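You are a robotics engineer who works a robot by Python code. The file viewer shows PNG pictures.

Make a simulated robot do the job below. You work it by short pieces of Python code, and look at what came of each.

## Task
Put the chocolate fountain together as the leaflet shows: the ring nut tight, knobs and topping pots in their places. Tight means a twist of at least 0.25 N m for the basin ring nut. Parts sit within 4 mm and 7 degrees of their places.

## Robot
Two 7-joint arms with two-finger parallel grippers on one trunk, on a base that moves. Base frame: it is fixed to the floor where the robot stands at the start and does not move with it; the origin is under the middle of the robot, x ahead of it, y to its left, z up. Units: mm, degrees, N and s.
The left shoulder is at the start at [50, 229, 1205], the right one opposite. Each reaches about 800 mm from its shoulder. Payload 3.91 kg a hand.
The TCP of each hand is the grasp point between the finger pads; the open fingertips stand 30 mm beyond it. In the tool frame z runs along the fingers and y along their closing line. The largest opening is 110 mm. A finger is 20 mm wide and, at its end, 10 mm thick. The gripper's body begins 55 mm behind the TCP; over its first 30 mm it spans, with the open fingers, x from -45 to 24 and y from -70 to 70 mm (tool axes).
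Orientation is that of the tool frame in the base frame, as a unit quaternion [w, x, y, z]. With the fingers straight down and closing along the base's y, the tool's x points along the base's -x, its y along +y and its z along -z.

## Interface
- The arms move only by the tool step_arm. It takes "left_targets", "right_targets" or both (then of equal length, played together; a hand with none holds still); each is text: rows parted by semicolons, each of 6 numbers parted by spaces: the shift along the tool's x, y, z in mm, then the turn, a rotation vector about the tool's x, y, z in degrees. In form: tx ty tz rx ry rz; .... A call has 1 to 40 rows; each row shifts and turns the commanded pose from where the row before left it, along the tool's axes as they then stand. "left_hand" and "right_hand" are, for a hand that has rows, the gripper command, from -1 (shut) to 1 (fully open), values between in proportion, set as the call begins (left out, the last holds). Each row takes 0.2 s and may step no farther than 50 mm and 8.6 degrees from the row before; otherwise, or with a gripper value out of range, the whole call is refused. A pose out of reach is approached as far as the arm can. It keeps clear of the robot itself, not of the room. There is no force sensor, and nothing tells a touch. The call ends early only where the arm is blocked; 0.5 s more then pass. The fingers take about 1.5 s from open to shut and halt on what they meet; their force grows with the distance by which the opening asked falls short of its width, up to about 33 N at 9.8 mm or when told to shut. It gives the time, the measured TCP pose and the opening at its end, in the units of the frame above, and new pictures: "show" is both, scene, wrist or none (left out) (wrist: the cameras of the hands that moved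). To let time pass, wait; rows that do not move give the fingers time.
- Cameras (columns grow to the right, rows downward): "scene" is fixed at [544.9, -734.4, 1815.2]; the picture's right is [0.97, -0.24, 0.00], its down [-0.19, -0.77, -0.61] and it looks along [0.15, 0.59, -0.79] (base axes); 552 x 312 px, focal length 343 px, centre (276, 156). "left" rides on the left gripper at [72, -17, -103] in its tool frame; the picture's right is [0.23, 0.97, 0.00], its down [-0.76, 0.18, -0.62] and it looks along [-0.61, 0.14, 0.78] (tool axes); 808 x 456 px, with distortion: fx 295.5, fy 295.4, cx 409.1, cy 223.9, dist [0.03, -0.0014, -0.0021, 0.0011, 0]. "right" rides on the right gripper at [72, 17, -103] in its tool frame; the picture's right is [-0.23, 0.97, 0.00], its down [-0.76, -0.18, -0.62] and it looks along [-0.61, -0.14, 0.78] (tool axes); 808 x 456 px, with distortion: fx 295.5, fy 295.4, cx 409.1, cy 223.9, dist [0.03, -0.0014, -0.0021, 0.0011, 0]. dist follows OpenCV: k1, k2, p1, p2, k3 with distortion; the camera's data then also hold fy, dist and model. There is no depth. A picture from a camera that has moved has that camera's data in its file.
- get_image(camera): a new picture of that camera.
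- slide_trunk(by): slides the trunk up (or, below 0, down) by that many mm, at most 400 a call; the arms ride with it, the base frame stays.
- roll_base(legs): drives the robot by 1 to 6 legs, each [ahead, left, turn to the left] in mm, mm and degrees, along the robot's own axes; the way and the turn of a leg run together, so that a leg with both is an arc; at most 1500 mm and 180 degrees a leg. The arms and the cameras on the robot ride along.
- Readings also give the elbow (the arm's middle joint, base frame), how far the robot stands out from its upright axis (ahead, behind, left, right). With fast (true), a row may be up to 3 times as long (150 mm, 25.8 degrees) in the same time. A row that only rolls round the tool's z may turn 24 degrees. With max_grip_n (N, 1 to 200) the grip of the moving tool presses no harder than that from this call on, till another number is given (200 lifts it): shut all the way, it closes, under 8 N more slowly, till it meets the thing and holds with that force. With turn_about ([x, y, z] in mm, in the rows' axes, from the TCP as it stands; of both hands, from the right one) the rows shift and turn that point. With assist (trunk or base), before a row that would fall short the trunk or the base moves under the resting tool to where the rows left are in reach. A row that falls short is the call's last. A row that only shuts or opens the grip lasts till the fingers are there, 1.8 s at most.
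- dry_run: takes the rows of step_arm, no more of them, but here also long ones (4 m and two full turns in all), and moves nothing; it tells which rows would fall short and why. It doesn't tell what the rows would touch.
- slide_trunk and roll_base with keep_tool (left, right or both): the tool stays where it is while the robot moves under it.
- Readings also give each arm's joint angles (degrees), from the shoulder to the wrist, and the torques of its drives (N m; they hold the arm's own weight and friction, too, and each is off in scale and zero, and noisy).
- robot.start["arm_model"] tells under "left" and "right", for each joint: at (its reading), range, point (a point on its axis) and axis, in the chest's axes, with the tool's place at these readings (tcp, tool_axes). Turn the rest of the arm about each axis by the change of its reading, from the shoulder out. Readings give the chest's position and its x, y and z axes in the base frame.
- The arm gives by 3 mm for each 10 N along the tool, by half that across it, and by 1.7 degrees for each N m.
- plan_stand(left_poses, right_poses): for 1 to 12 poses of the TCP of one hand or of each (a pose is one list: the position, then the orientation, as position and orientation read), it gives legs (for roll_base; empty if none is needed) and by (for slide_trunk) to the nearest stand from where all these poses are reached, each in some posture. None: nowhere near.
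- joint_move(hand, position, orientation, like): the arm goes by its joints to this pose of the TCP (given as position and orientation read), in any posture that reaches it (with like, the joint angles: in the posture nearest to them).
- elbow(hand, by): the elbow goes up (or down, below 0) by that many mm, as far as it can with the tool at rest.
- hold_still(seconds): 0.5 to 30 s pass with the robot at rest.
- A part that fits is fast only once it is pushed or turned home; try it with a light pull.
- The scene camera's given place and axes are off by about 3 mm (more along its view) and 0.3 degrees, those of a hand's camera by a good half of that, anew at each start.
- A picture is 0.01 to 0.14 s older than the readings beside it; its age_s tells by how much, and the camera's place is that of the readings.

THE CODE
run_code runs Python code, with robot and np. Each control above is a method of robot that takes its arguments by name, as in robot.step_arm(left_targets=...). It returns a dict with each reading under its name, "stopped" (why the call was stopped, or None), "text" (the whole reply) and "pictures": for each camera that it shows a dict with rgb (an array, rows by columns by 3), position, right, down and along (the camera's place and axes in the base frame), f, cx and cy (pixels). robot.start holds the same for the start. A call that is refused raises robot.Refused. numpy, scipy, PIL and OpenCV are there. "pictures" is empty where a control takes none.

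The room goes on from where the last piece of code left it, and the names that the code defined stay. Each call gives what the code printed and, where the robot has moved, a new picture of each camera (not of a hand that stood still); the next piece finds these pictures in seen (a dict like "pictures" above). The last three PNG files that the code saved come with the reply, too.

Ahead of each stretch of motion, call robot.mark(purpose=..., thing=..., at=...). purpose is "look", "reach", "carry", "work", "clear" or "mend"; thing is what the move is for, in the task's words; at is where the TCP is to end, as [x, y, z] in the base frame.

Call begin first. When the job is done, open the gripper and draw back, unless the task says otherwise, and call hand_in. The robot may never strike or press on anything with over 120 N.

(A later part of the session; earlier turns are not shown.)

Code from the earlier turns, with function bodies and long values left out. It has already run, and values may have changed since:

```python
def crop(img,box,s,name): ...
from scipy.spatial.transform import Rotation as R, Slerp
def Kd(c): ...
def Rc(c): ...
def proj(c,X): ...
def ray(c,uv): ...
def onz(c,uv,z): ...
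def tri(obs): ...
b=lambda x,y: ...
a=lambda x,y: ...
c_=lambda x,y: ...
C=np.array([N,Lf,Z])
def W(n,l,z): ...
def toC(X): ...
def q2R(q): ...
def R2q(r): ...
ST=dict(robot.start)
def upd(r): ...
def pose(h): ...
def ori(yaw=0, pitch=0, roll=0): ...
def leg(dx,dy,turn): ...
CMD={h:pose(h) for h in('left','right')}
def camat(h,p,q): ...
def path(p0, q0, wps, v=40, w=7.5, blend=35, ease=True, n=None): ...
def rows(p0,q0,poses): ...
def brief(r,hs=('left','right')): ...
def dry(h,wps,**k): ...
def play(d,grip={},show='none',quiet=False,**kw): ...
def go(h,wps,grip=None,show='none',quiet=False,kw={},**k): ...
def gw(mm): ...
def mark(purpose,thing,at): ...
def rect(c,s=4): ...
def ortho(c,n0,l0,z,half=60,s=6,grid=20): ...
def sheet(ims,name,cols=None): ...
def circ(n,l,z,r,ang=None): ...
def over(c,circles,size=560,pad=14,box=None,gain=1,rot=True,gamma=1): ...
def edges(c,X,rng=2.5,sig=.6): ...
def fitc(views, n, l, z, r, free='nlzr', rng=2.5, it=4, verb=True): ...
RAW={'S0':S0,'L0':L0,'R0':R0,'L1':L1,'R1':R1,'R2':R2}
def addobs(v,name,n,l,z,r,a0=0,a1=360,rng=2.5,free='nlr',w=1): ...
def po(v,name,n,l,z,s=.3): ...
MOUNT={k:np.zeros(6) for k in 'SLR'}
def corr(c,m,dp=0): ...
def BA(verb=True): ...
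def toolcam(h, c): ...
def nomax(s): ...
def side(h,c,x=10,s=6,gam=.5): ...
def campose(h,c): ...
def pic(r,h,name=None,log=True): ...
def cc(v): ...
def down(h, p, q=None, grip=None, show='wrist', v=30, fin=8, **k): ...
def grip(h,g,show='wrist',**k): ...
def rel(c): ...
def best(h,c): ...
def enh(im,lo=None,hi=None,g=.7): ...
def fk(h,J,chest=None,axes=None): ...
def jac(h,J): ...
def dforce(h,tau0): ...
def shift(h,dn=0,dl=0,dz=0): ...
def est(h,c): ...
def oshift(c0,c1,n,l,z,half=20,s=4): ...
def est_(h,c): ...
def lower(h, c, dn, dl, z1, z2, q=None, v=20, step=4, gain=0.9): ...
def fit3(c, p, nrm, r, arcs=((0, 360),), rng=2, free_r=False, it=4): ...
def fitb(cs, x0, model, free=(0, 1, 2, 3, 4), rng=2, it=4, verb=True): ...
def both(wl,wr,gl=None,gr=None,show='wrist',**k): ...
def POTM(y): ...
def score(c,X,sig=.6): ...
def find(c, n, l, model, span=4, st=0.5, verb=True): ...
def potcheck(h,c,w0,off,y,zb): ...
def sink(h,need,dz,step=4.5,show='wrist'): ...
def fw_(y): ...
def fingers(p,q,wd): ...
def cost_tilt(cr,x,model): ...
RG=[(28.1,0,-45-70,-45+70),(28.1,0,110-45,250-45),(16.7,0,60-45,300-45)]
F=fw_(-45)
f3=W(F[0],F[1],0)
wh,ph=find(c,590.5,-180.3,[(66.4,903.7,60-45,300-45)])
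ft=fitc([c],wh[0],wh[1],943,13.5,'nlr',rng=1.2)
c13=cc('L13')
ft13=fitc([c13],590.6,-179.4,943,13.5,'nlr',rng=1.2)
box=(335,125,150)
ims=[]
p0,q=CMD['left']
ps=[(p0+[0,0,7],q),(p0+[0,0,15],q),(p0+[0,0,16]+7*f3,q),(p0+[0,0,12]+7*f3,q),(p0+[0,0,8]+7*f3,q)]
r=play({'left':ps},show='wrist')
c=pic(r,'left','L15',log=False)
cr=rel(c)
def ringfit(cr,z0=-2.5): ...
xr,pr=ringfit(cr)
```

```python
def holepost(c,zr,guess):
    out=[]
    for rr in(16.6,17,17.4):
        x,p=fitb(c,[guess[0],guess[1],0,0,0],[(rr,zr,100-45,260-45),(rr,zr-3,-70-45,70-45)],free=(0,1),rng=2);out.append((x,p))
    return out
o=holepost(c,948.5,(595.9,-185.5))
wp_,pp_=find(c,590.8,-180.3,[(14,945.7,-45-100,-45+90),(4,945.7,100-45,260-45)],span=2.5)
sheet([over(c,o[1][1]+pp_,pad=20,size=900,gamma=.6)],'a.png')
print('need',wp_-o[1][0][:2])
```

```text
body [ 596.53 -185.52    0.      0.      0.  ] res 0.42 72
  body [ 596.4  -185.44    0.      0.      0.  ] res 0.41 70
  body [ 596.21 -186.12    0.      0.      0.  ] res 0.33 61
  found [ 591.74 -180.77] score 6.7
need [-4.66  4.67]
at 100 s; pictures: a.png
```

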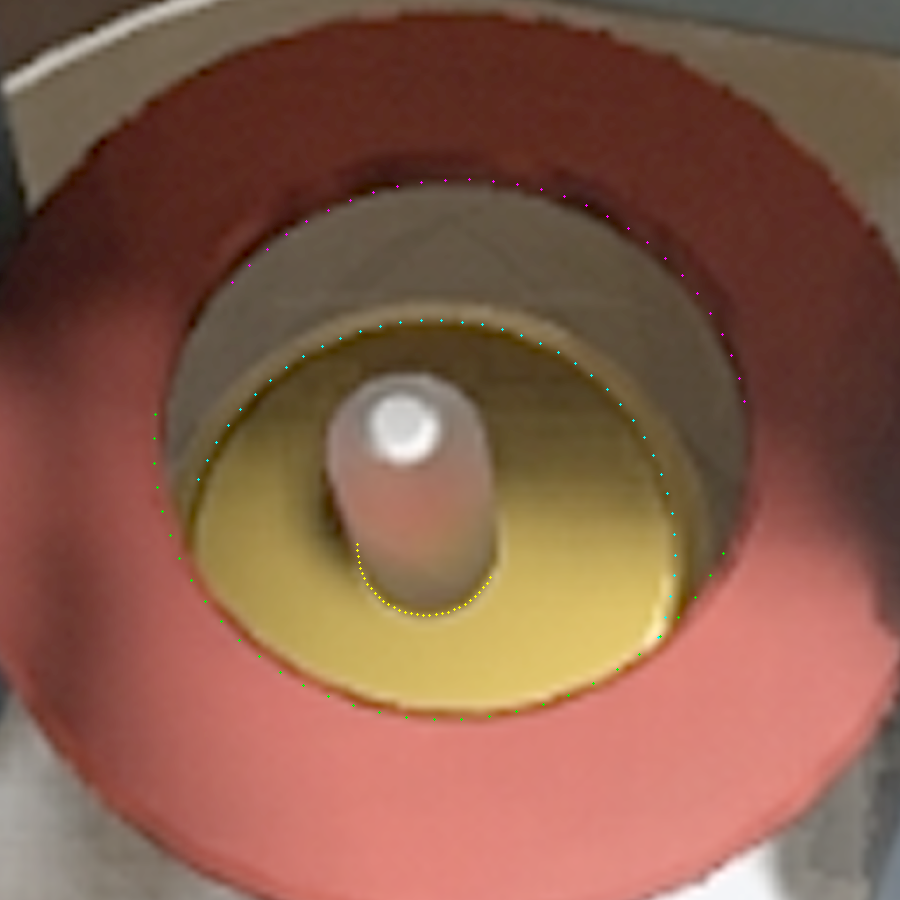

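```python
p0,q=CMD['left']
r=play({'left':[(p0+W(-1,1,1.5),q),(p0+W(-4.5,4.7,1.2),q)]},show='wrist');c=pic(r,'left','L16',log=False);cr=rel(c);e=est('left',c)
zr=c['tp'][2]-3.07
def chk(c,zr,g):
    h_,ph=find(c,g[0],g[1],[(16.6,zr,100-45,260-45),(16.6,zr-3,-70-45,70-45)],span=1.5)
    w_,pw=find(c,590.8,-180.3,[(14,945.7,-45-180,-45+180),(4,945.7,100-45,260-45)],span=2.5)
    sheet([over(c,ph+pw,pad=14,size=900,gamma=.6)],'a.png');print('need',w_-h_);return w_-h_
need=chk(c,zr,toC(c['tp'])[:2]+[1.3,-.3])
```

```text
left C [ 589.25 -180.87  950.5 ] err [-0.04 -0.77 -1.2 ] rot [-0.03 -0.    0.02] grip 54.3 J [77.7, 1.5, -84.8, 68.0, 83.0, -103.4, 24.8]
t 101.0 chest [ 132.9  -140.95 1204.7 ] stopped None
left cam-derived C [ 590.26 -178.62  952.5 ] err [0.97 1.48 0.8 ] rot [-0.15 -0.1   0.04]
est [ 589.44 -180.01  951.43] err [ 0.14  0.09 -0.27] fk-cam [-1.47 -1.92 -1.2 ]
  found [ 591.63 -178.86] score 6.2
  found [ 592.52 -179.36] score 5.4
need [ 0.89 -0.49]
at 101 s; pictures: scene, left, a.png
```

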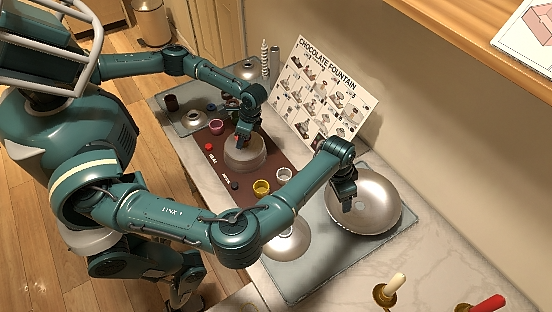

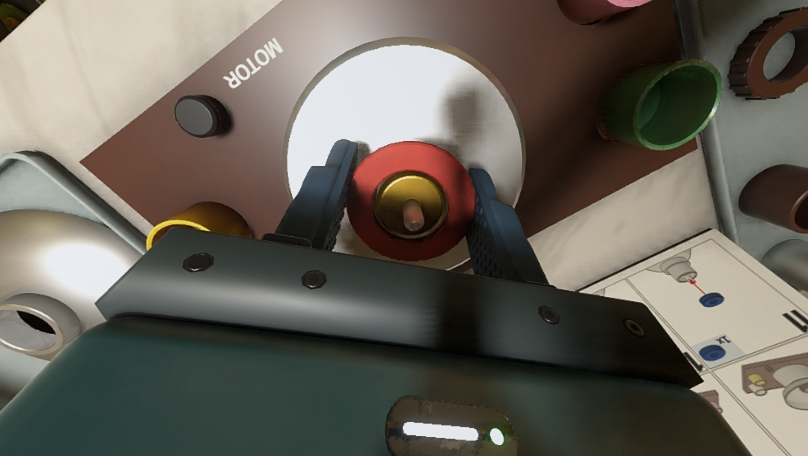

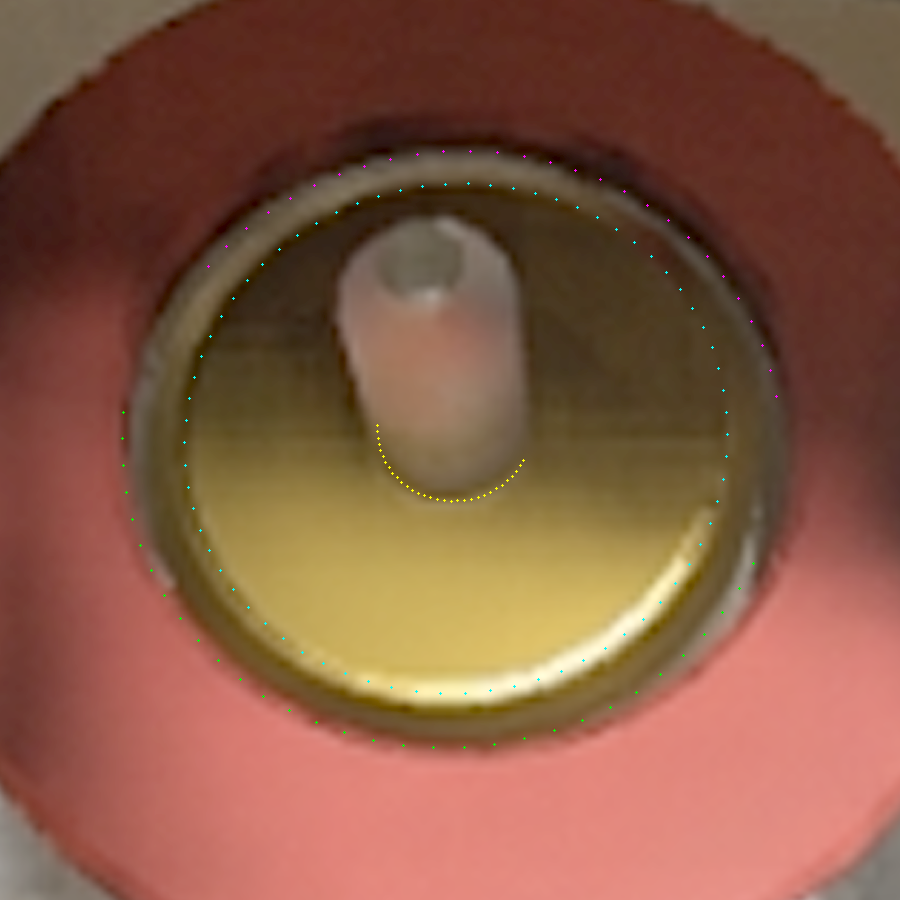

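```python
p0,q=CMD['left'];tau0=np.array(ST['left_joint torques'])
r=play({'left':[(p0+W(.8,-.5,-z),q) for z in(0,2,4.5,7.5)]},show='wrist');c=pic(r,'left','L17',log=False);cr=rel(c);e=est('left',c);dforce('left',tau0)
xr,pr=ringfit(cr,-3.5);print(toC(c['tp'])+xr[:3])
sheet([over(cr,pr,pad=20,size=900,gamma=.6)],'a.png')
```

```text
left C [ 590.49 -180.35  943.2 ] err [ 0.4   0.25 -1.  ] rot [-0.03 -0.02  0.15] grip 54.3 J [77.1, 1.1, -85.1, 67.0, 82.5, -102.9, 24.2]
t 102.3 chest [ 132.86 -141.04 1204.7 ] stopped None
left cam-derived C [ 589.87 -179.62  944.92] err [-0.23  0.98  0.72] rot [0.01 0.07 0.08]
est [ 590.07 -180.43  944.22] err [-0.03  0.17  0.02] fk-cam [-0.04 -1.7  -0.37]
hand pushes: F [-2.2   0.48 -0.17] M [-0.28 -0.64 -0.09]
  body [ 0.58 -0.11 -2.45 -0.95 -5.38] res 0.19 126
[ 590.45 -179.74  942.47]
at 102 s; pictures: scene, left, a.png
```

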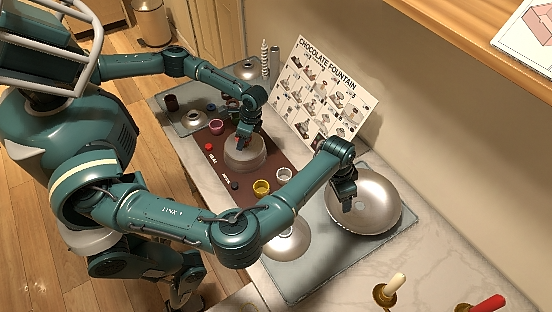

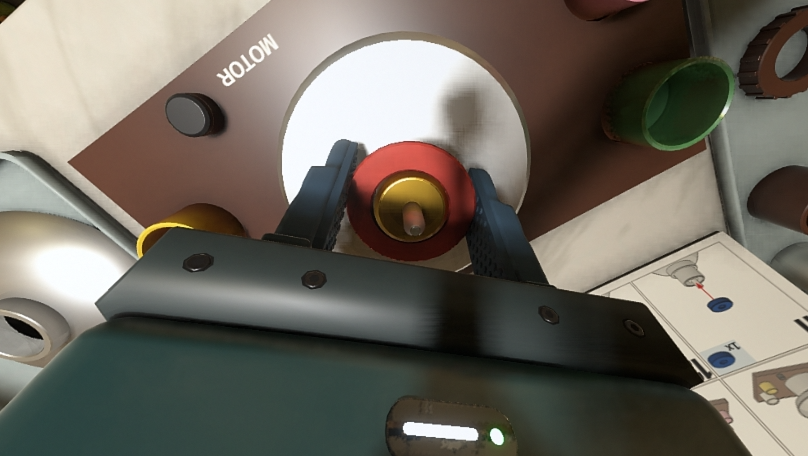

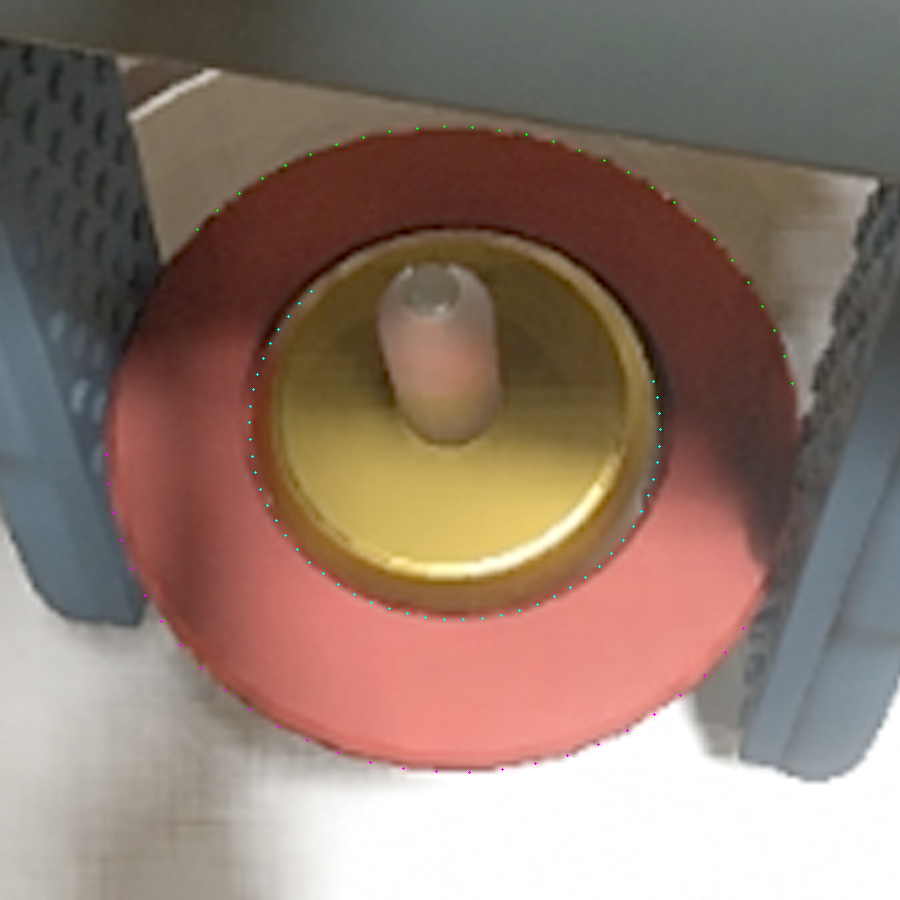

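```python
p0,q=CMD['left']
r=play({'left':[(p0+W(0,0,-z),q) for z in(3.5,7)]},quiet=True)
mark('clear','red seal ring',W(590,-180,1000))
r=grip('left',gw(72),max_grip_n=200);c=pic(r,'left','L18',log=False);e=est('left',c)
RG2=[(28.1,0,-45-70,-45+70),(28.1,-2,110-45,250-45)]
wh,ph=find(c,590.5,-180.3,[(66.4,903.7,60-45,300-45)])
sheet([over(c,[(wh[0],wh[1],906.7,28.1),(wh[0],wh[1],903.7,28.1)],pad=40,size=900,gamma=.7)],'a.png')
```

```text
left C [ 589.64 -180.69  939.2 ] err [-0.46 -0.09  2.  ] rot [-0.18 -0.06  0.16] grip 72.1 J [76.5, 1.0, -85.4, 66.9, 81.9, -102.3, 24.1]
t 103.6 chest [ 132.86 -141.04 1204.7 ] stopped None
left cam-derived C [ 590.78 -179.14  939.19] err [0.68 1.46 1.99] rot [ 0.12 -0.07  0.12]
est [ 589.85 -180.61  938.88] err [-0.25 -0.01  1.68] fk-cam [-1.63 -2.85 -0.94]
  found [ 591.71 -177.8 ] score 5.4
at 104 s; pictures: scene, left, a.png
```

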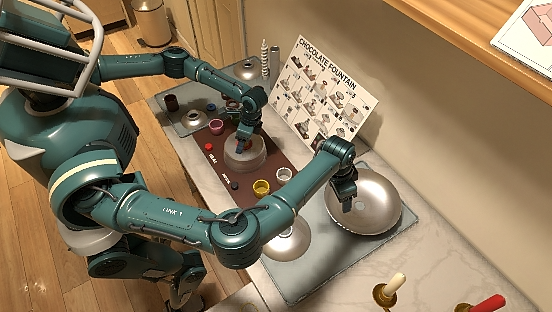

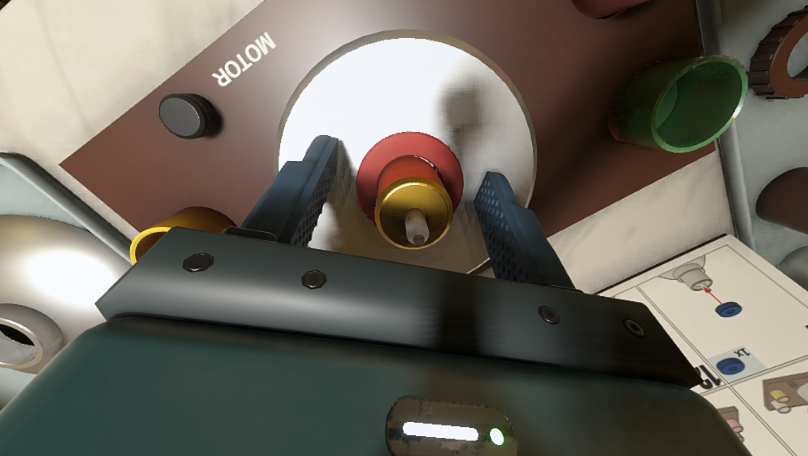

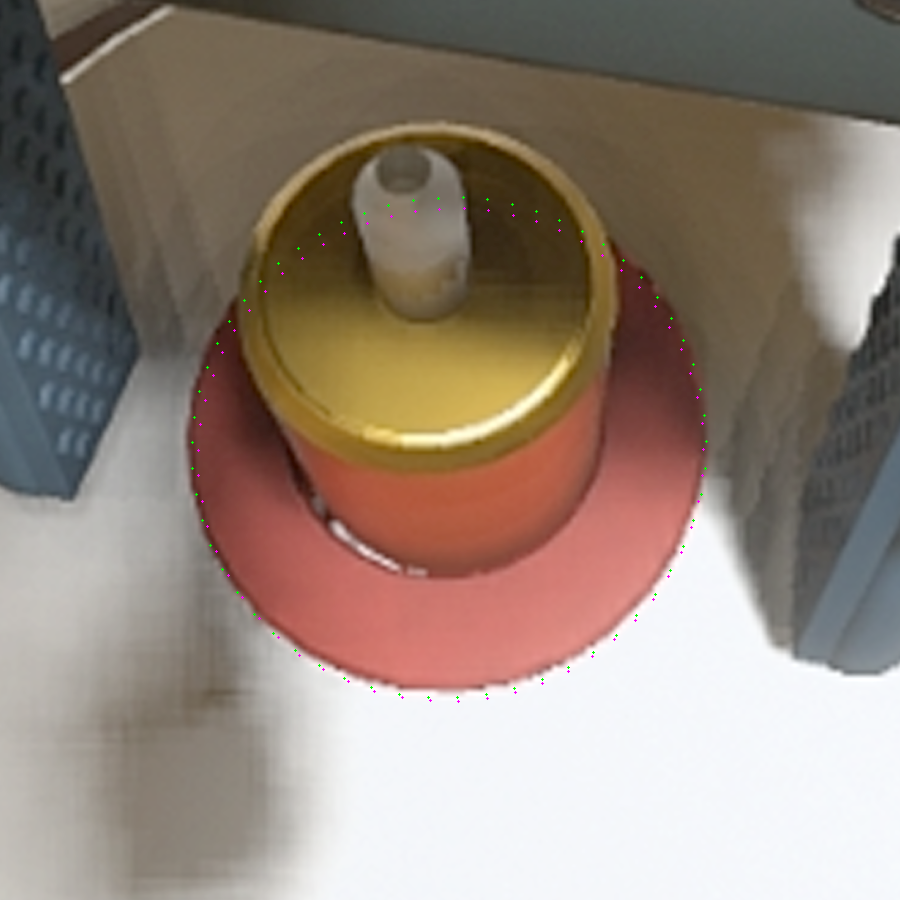

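```python
print(fitc([(cc(v),60-45,300-45) for v in('L11','L12','L13','L14','L15','L16','L17','L18')]+[cc('R1'),(cc('R0'),60,300)],590.5,-180.3,904.5,66.4))
c10=cc('R10')
fr=fitc([c10,cc('S0')],807,-554,865,119,rng=5,it=7)
fh=fitc([c10,cc('S0')],807,-554,823,17,rng=3,it=5)
sheet([over(x,[fr,fh],pad=10,size=600,gamma=.8) for x in(c10,cc('S0'))]+[over(cc(v),[fr,fh],size=600,gamma=.8,box=bx) for v,bx in(('R9',(95,200,220)),('R5',(0,320,160)),('R6',(540,110,268)),('R2',(0,0,220)))],'a.png',3)
```

```text
fit n 592.2 l -180.3 z 901.6 r 67.93 res [(43, 0.53), (31, 0.44), (55, 0.28), (17, 0.7), (47, 0.56), (17, 0.67), (30, 0.61), (17, 0.5), (83, 0.55), (49, 0.35)]
(np.float64(592.1651792687347), np.float64(-180.2675297386597), np.float64(901.585916467546), np.float64(67.93284134088138))
  fit n 805.8 l -554.2 z 865.8 r 121.99 res [(80, 0.11), (88, 0.25)]
  fit n 804.6 l -554.3 z 824.1 r 15.76 res [(90, 0.12), (90, 0.1)]
at 104 s; pictures: a.png
```

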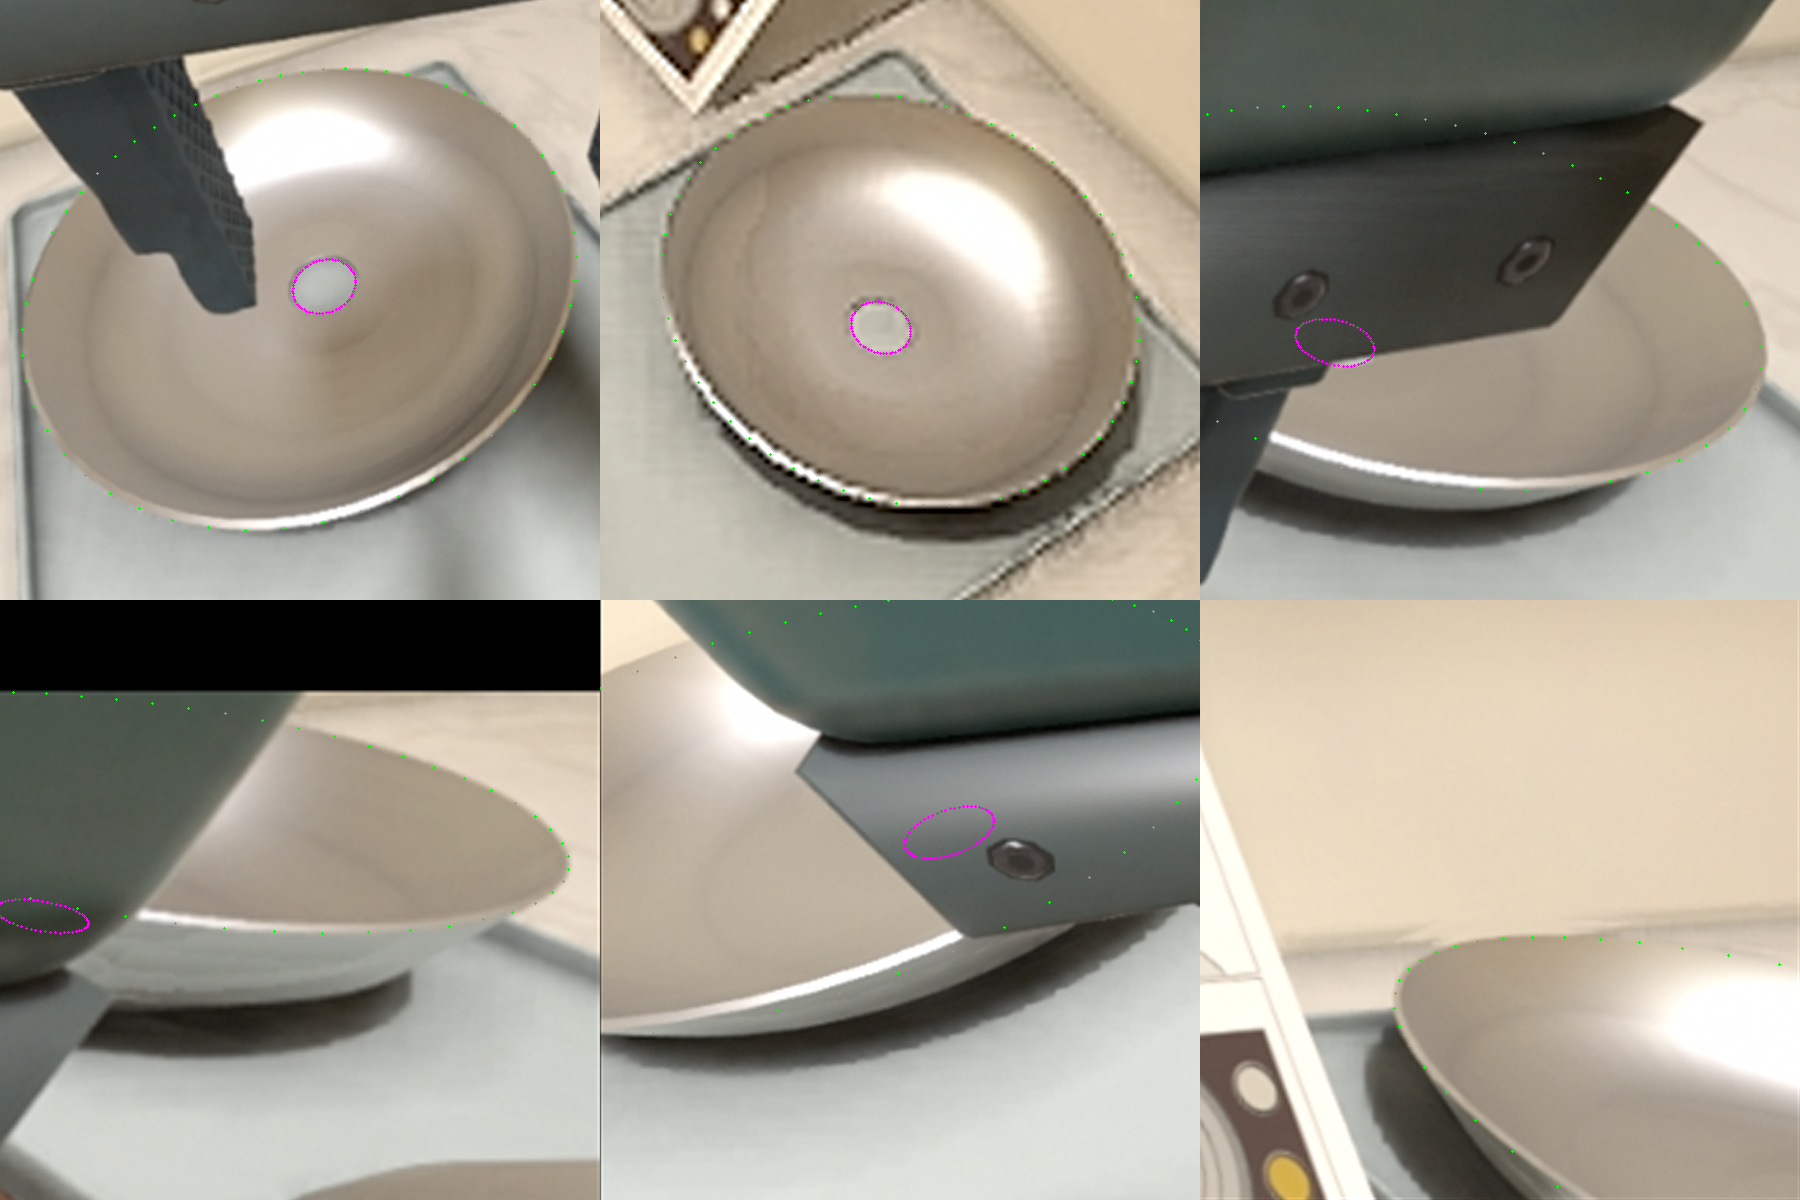

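```python
def grid(views,zs,rs,n=805.5,l=-554.2,sig=.6):
    G=np.array([[np.concatenate([score(cv_,circ(n,l,z,r_,np.arange(a0,a1,2.)),sig) for cv_,a0,a1 in views]).mean() for r_ in rs] for z in zs])
    o=np.dstack(np.unravel_index(np.argsort(-G.ravel()),G.shape))[0][:6];print([(float(zs[i]),float(rs[j]),round(float(G[i,j]),2)) for i,j in o]);return G
V=[(cc('R5'),160,200),(cc('R9'),150,200),(cc('R6'),160,200)]
for v in V: G=grid([v],np.arange(826,856,4.),np.arange(80,120,.5))
G=grid(V,np.arange(826,856,1.),np.arange(80,120,.5))
sheet([enh(ortho(c10,805.5,-554,z,130,2.3,0),60,230,1) for z in(843,)]+[enh(over(cc(v),[(805.5,-554.2,z,r_) for z,r_ in((843,104),(835,90),(826,70))],size=600,box=bx),40,230,1) for v,bx in(('R9',(95,200,220)),('R5',(0,320,160)),('R6',(540,110,268)),('R2',(0,0,220)),('R3',(0,0,300)))],'a.png',3)
```

```text
[(838.0, 106.5, 8.47), (838.0, 107.0, 8.37), (838.0, 106.0, 8.37), (838.0, 107.5, 8.06), (838.0, 105.5, 8.04), (834.0, 100.0, 7.51)]
[(842.0, 109.0, 7.4), (842.0, 109.5, 7.26), (842.0, 108.5, 7.07), (846.0, 112.0, 6.96), (846.0, 111.5, 6.81), (838.0, 106.0, 6.8)]
[(842.0, 107.5, 6.86), (838.0, 103.0, 6.84), (842.0, 107.0, 6.75), (834.0, 98.5, 6.73), (846.0, 111.5, 6.64), (838.0, 102.5, 6.57)]
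[(845.0, 111.0, 5.86), (844.0, 110.0, 5.85), (843.0, 109.0, 5.77), (846.0, 112.0, 5.76), (843.0, 109.5, 5.75), (844.0, 110.5, 5.75)]
at 104 s; pictures: a.png
```

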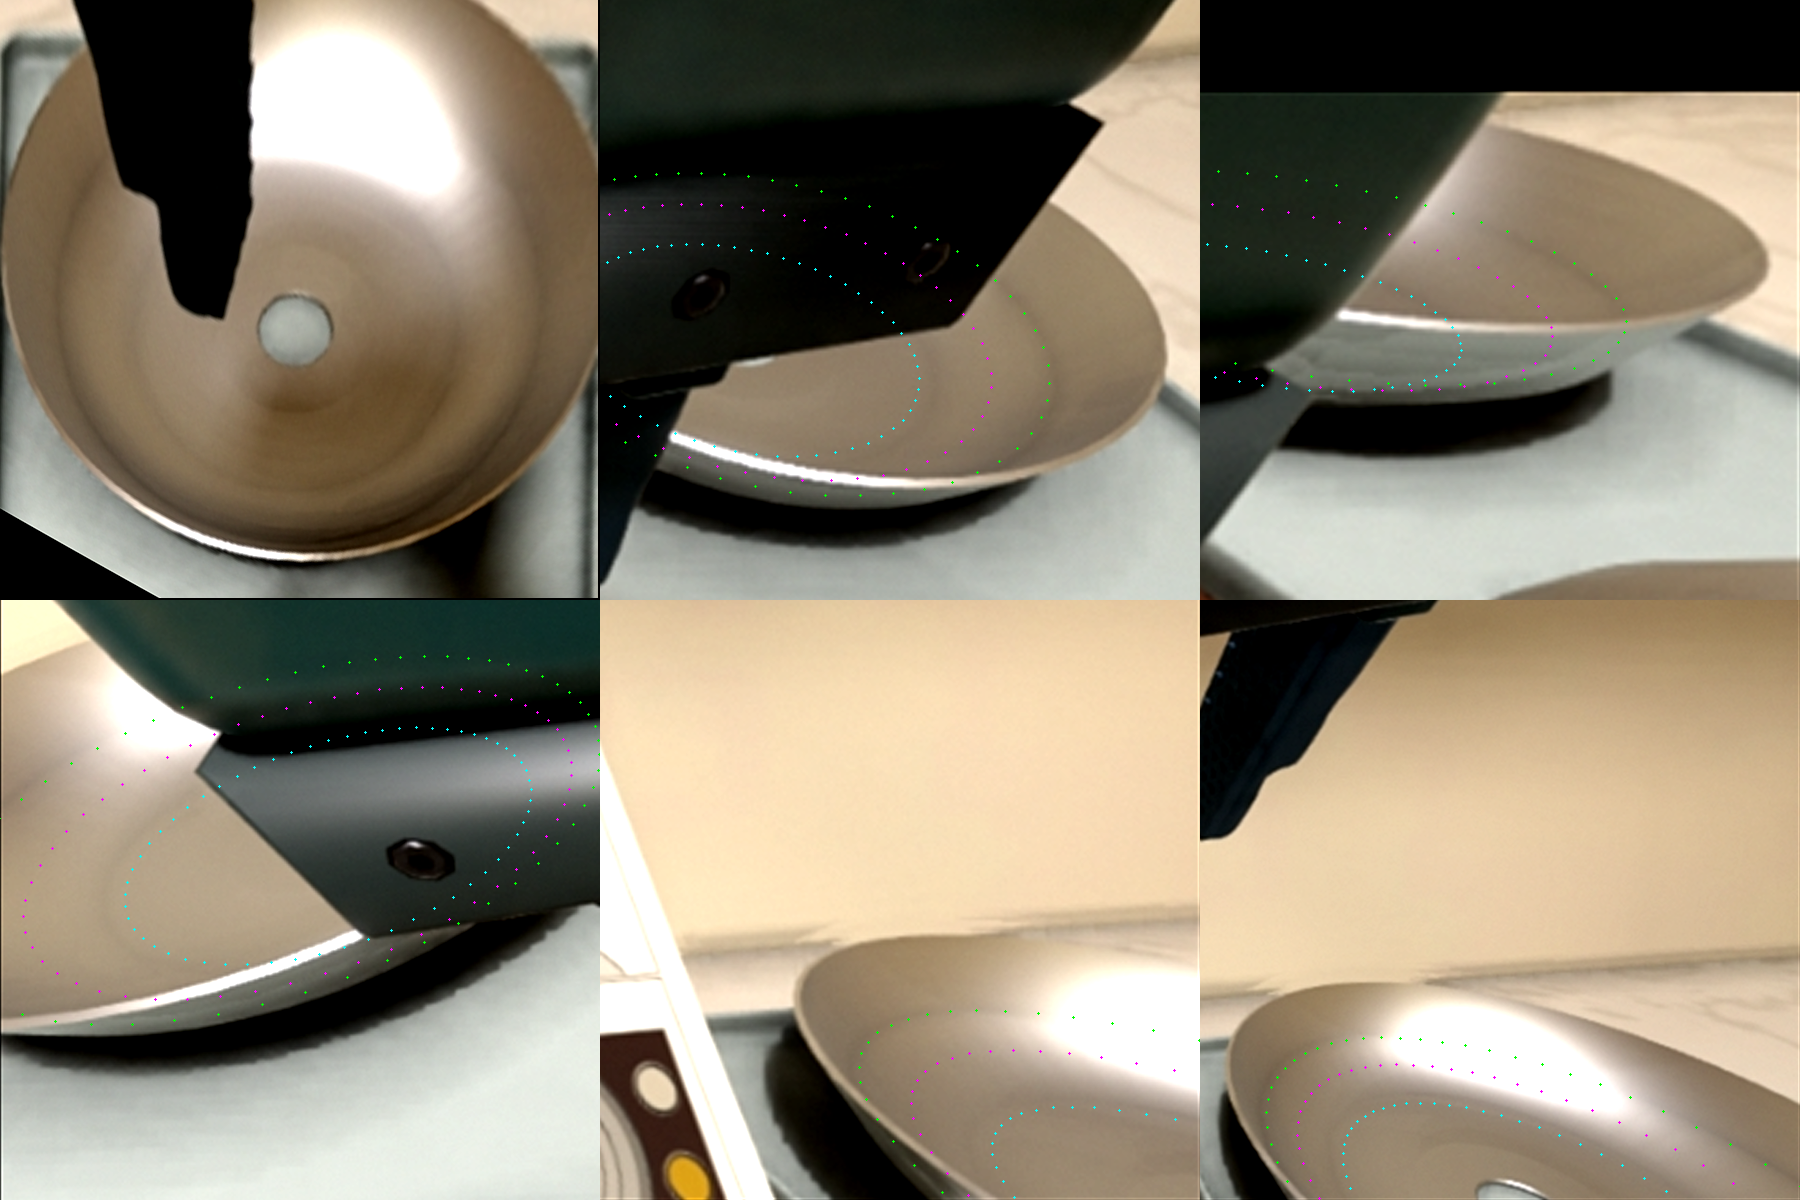

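```python
def basin_tcp(cn,cl,zbot,psi,depth=24):
    # TCP for a pinch on the wall, fingertips 'depth' down from the rim
    rr=120.7+(30-depth)*np.sin(np.radians(32));zz=zbot+45+(30-depth)*np.cos(np.radians(32));f=fw_(psi)
    return W(cn-rr*f[0],cl-rr*f[1],zz)
qb=ori(20,32,90);gb=basin_tcp(805.5,-554.2,821,20);pre=gb-qb.apply([0,0,60]);print(toC(gb),toC(pre))
wr=[(pre+W(-10,0,30),ori(10,25,75)),(pre,qb)]
dry('right',wr+[(gb,qb),(gb+W(-30,0,150),None),(basin_tcp(590.5,-180,990,70),ori(70,32,90)),(basin_tcp(590.5,-180,906,70),None)])
wl=[(shift('left',0,0,75),ori(-45,-5)),(W(670,70,990),ori(-45)),(W(687,88,960),ori(-45))]
dry('left',wl)
mark('reach','basin',gb)
r=both(wl,wr,gl=gw(72),gr=gw(32),w=8)
c=pic(r,'right','R11');est('right',c);cL=pic(r,'left','L19');est('left',cL)
```

```text
[ 689.09 -596.57  871.09] [ 659.21 -607.44  921.97]
24 every row is in reach
11 every row is in reach
left C [686.3   87.45 962.7 ] err [-0.7  -0.55  2.7 ] rot [-0.12 -0.19 -0.12] grip 72.1 J [76.4, 41.6, -78.5, 79.6, 79.6, -90.3, -5.3]
right C [ 660.61 -607.72  921.4 ] err [ 1.4  -0.28 -0.57] rot [ 0.22 -0.15  0.  ] grip 32.3 J [86.5, 69.0, -108.5, 79.9, -76.4, 37.3, -109.2]
t 106.4 chest [ 133.29 -139.81 1205.5 ] stopped None
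right cam-derived C [ 659.11 -607.93  922.63] err [-0.1  -0.49  0.66] rot [ 0.25 -0.11  0.07]
est [ 659.75 -607.74  921.57] err [ 0.53 -0.3  -0.4 ] fk-cam [ 0.4   0.37 -1.94]
left cam-derived C [686.89  89.21 963.23] err [-0.11  1.21  3.23] rot [-0.15 -0.12  0.01]
est [686.62  88.08 962.22] err [-0.38  0.08  2.22] fk-cam [-0.21 -1.62 -2.51]
at 106 s; pictures: scene, right, left
```

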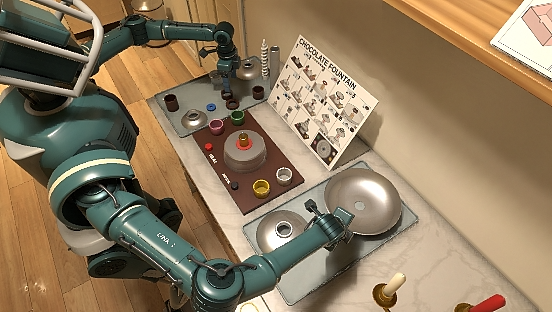

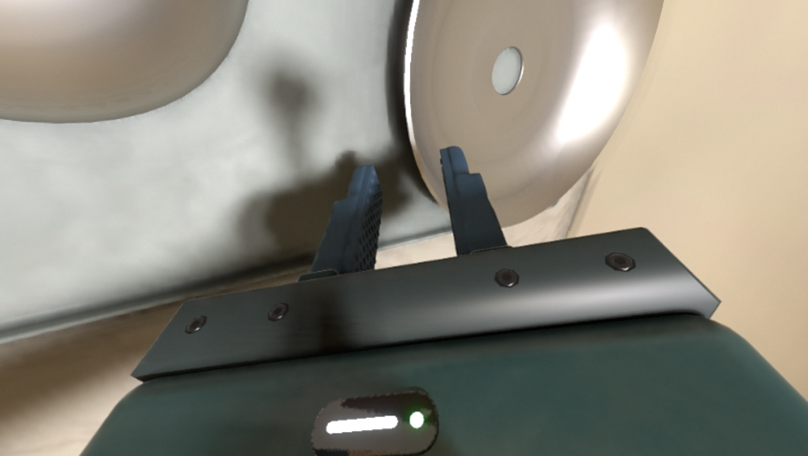

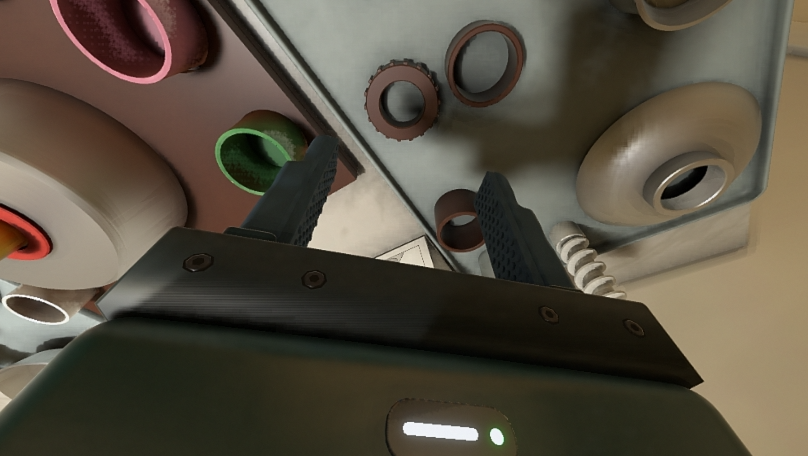

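```python
BAS=[(122,44.8,-75,-5),(122,44.8,165,205),(122,44.8,225,280),(16.8,3,80,250),(16.8,0,-80,50)]
xb,pb=fitb(c,[805.5,-554.2,821,0,0],BAS,free=(0,1))
im0=over(c,pb,size=800,box=(380,-10,290))
d=xb[:2]-[805.5,-554.2]-(toC(c['tp'])[:2]-toC(CMD['right'][0])[:2]);print(d)
r=down('right',gb+W(d[0],d[1],0)*.7,v=20);c=pic(r,'right','R12');e=est('right',c)
xb,pb=fitb(c,[805.5,-554.2,821,0,0],BAS,free=(0,1))
sheet([im0,over(c,pb+[circ(xb[0],xb[1],865.8,122,np.arange(150,250,2.))],size=800,box=(360,-10,340))],'a.png')
```

```text
body [ 808.59 -553.48  821.      0.      0.  ] res 0.3 99
[3.19 1.21]
right C [ 690.81 -594.15  871.1 ] err [-0.51  1.57  0.01] rot [ 0.24 -0.13 -0.1 ] grip 32.3 J [78.4, 59.6, -106.7, 68.6, -71.5, 32.5, -114.0]
t 107.8 chest [ 133.38 -139.84 1205.5 ] stopped None
right cam-derived C [ 690.29 -595.78  871.18] err [-1.04 -0.06  0.09] rot [ 0.16 -0.08  0.03]
est [ 690.5  -594.84  870.48] err [-0.82  0.88 -0.61] fk-cam [ 0.12  1.2  -2.02]
  body [ 808.29 -555.04  821.      0.      0.  ] res 0.4 66
at 108 s; pictures: scene, right, a.png
```

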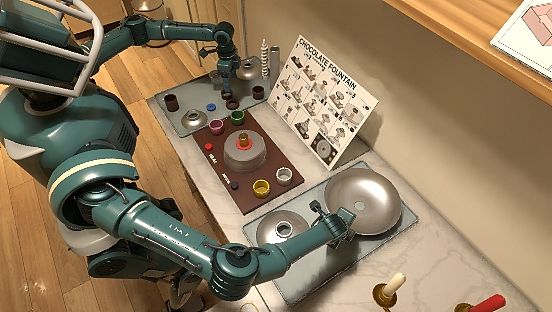

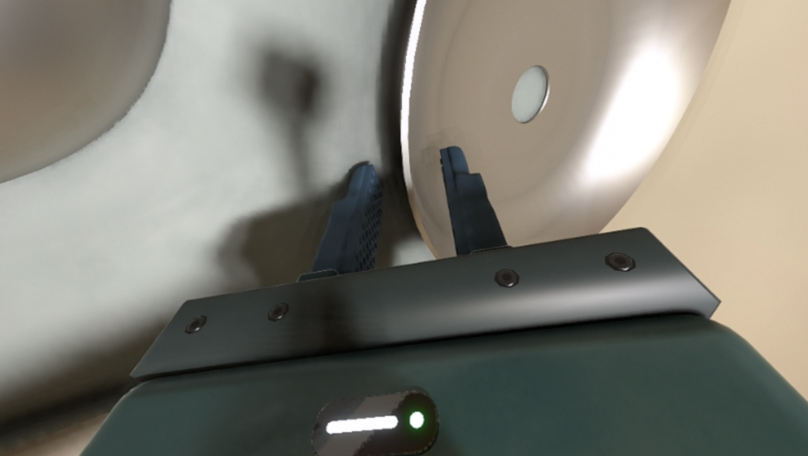

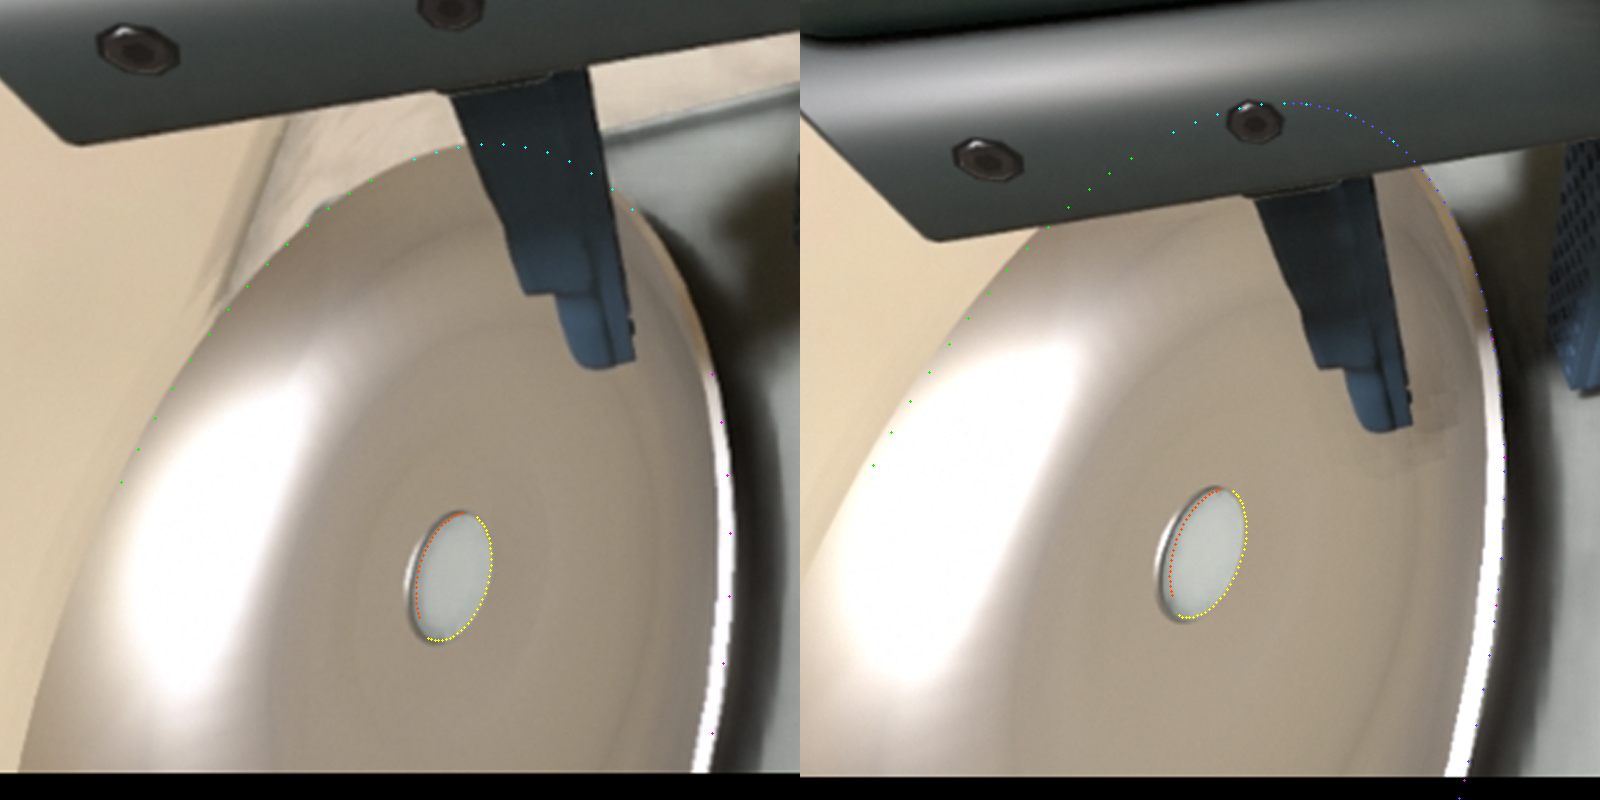

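```python
def BASM(y): return [(122,44.8,-75+y,-5+y),(122,44.8,140+y,195+y),(16.9,3,60+y,230+y),(16.9,0,-90+y,40+y)]
c12=c
x12,pb=fitb(c,[806,-554.5,822.5,0,0],BASM(20),rng=2.5,it=6)
r=grip('right',-1,max_grip_n=200);c=pic(r,'right','R13',log=False);e=est('right',c)
x13,pb=fitb(c,x12,BASM(20),rng=3,it=6);im0=over(c,pb,size=800,box=(380,-10,360))
mark('carry','basin',basin_tcp(590.5,-180,907,70))
tau0=np.array(ST['right_joint torques'])
r=down('right',shift('right',-4,0,30),v=12,fin=4);c=pic(r,'right','R14',log=False);e=est('right',c);dforce('right',tau0)
x14,pb=fitb(c,x13+[-4,0,26,2,.7],BASM(20),rng=5,it=8)
sheet([im0,over(c,pb,size=800,box=(380,-10,360))],'a.png')
```

```text
body [ 807.89 -554.33  822.85   -0.44   -0.08] res 0.2 103
right C [ 692.87 -594.02  870.1 ] err [ 1.55  1.7  -0.99] rot [-0.22  0.79  0.02] grip 3.8 J [78.9, 59.0, -107.0, 68.0, -71.8, 33.6, -113.4]
t 109.5 chest [ 134.67 -140.71 1204.6 ] stopped None
right cam-derived C [ 692.26 -594.97  870.26] err [ 0.94  0.75 -0.82] rot [-0.27  0.77  0.07]
est [ 692.7  -594.62  869.71] err [ 1.38  1.1  -1.38] fk-cam [ 0.7   0.09 -1.51]
  body [ 793.32 -549.81  835.57    3.38    1.5 ] res 0.18 70
right C [ 686.48 -594.45  900.1 ] err [-0.85  1.27 -0.99] rot [0.04 0.03 0.02] grip 3.8 J [82.7, 62.4, -107.0, 73.2, -75.1, 35.8, -109.8]
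t 111.5 chest [ 134.58 -140.68 1204.6 ] stopped None
right cam-derived C [ 687.17 -594.02  900.82] err [-0.16  1.7  -0.27] rot [-0.02  0.13  0.06]
est [ 687.13 -594.2   899.84] err [-0.19  1.52 -1.25] fk-cam [ 0.58 -0.11 -2.22]
hand pushes: F [ 3.79 -2.08 -4.37] M [ 1.56 -0.32  0.98]
  body [ 810.66 -547.82  850.62   -1.46   -0.55] res 0.07 45
at 112 s; pictures: scene, right, a.png
```

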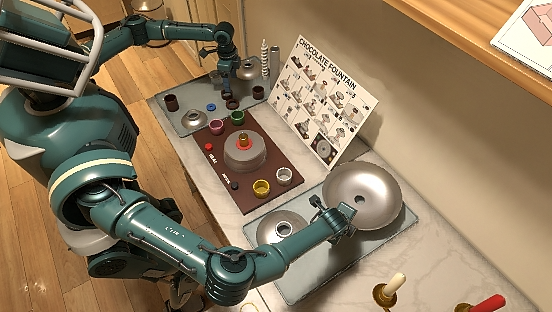

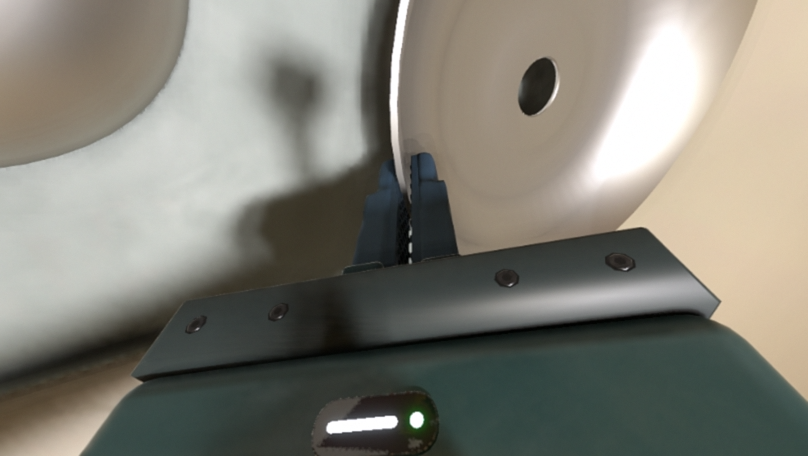

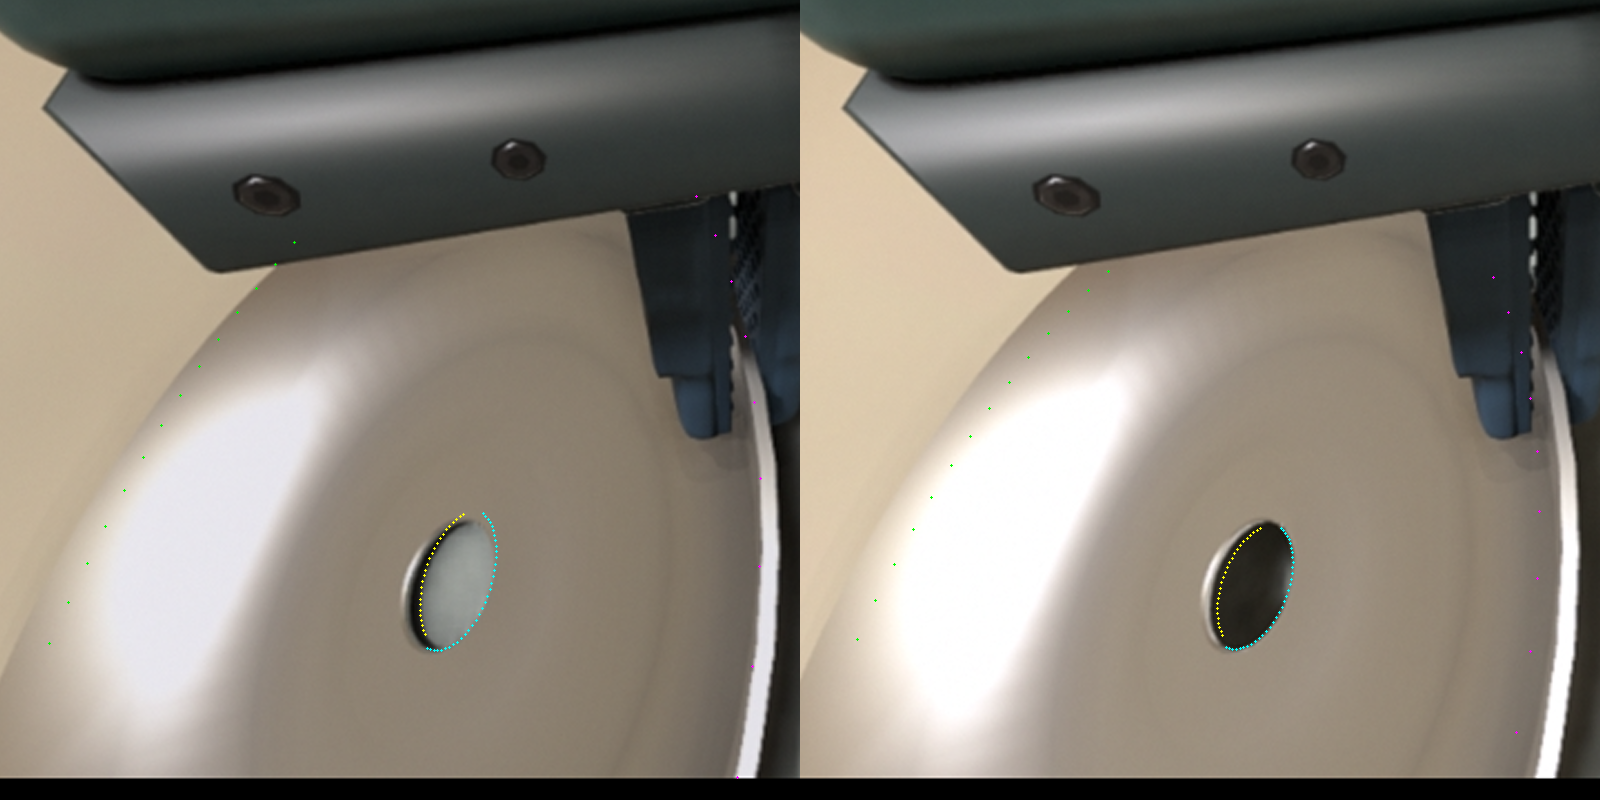

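```python
from scipy.optimize import minimize
def bodypts(x,m,st=5.):
    Q=R.from_rotvec([-x[4],x[3],0],degrees=True);a=np.radians(np.arange(m[2],m[3],st))
    return (np.array(x[:3])+Q.apply(np.c_[m[0]*np.cos(a),m[0]*np.sin(a),0*a+m[1]]))@C
def bscore(cs,x,model,sig=.6): return np.mean([score(cs[m[4] if len(m)>4 else 0],bodypts(x,m),sig).mean() for m in model])
sN=corr(seen['scene'],MOUNT['S'])
MB=BASM(20)+[(122,44.8,-130,130,1)]
piv=toC(c['tp'])+[0,0,0]
x0=np.array([807.9,-554.3,822.8])+toC(c['tp']-c12['tp']);bb=[]
for tr in np.arange(-10,3,1.):
  for tt in np.arange(-5,5.1,1.):
    for dz in(-1.5,0,1.5):
        t=tr*fw_(20)+tt*fw_(110);Q=R.from_rotvec([-t[1],t[0],0],degrees=True)
        x=np.r_[piv+Q.apply(x0-piv)+[0,0,dz],t];bb.append((bscore([c,sN],x,MB,1.5),tuple(x)))
s_,x=max(bb);print(s_,np.array(x))
x14,pb=fitb([c,sN],x,MB,rng=2,it=6)
print('rel',x14[:3]-toC(c['tp']),'radial tilt',x14[3:]@fw_(20),'tang',x14[3:]@fw_(110))
sheet([over(c,pb[:4],size=800,box=(380,-10,360)),over(sN,pb[4:],size=800)],'a.png')
```

```text
3.7165835078242013 [ 804.92 -548.2   856.89   -0.17   -5.38]
  body [ 798.77 -547.77  861.69   -0.17   -1.4 ] res 0.29 126
rel [111.6   46.25 -39.13] radial tilt -0.6416960107093217 tang -1.2522546129165477
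at 112 s; pictures: a.png
```

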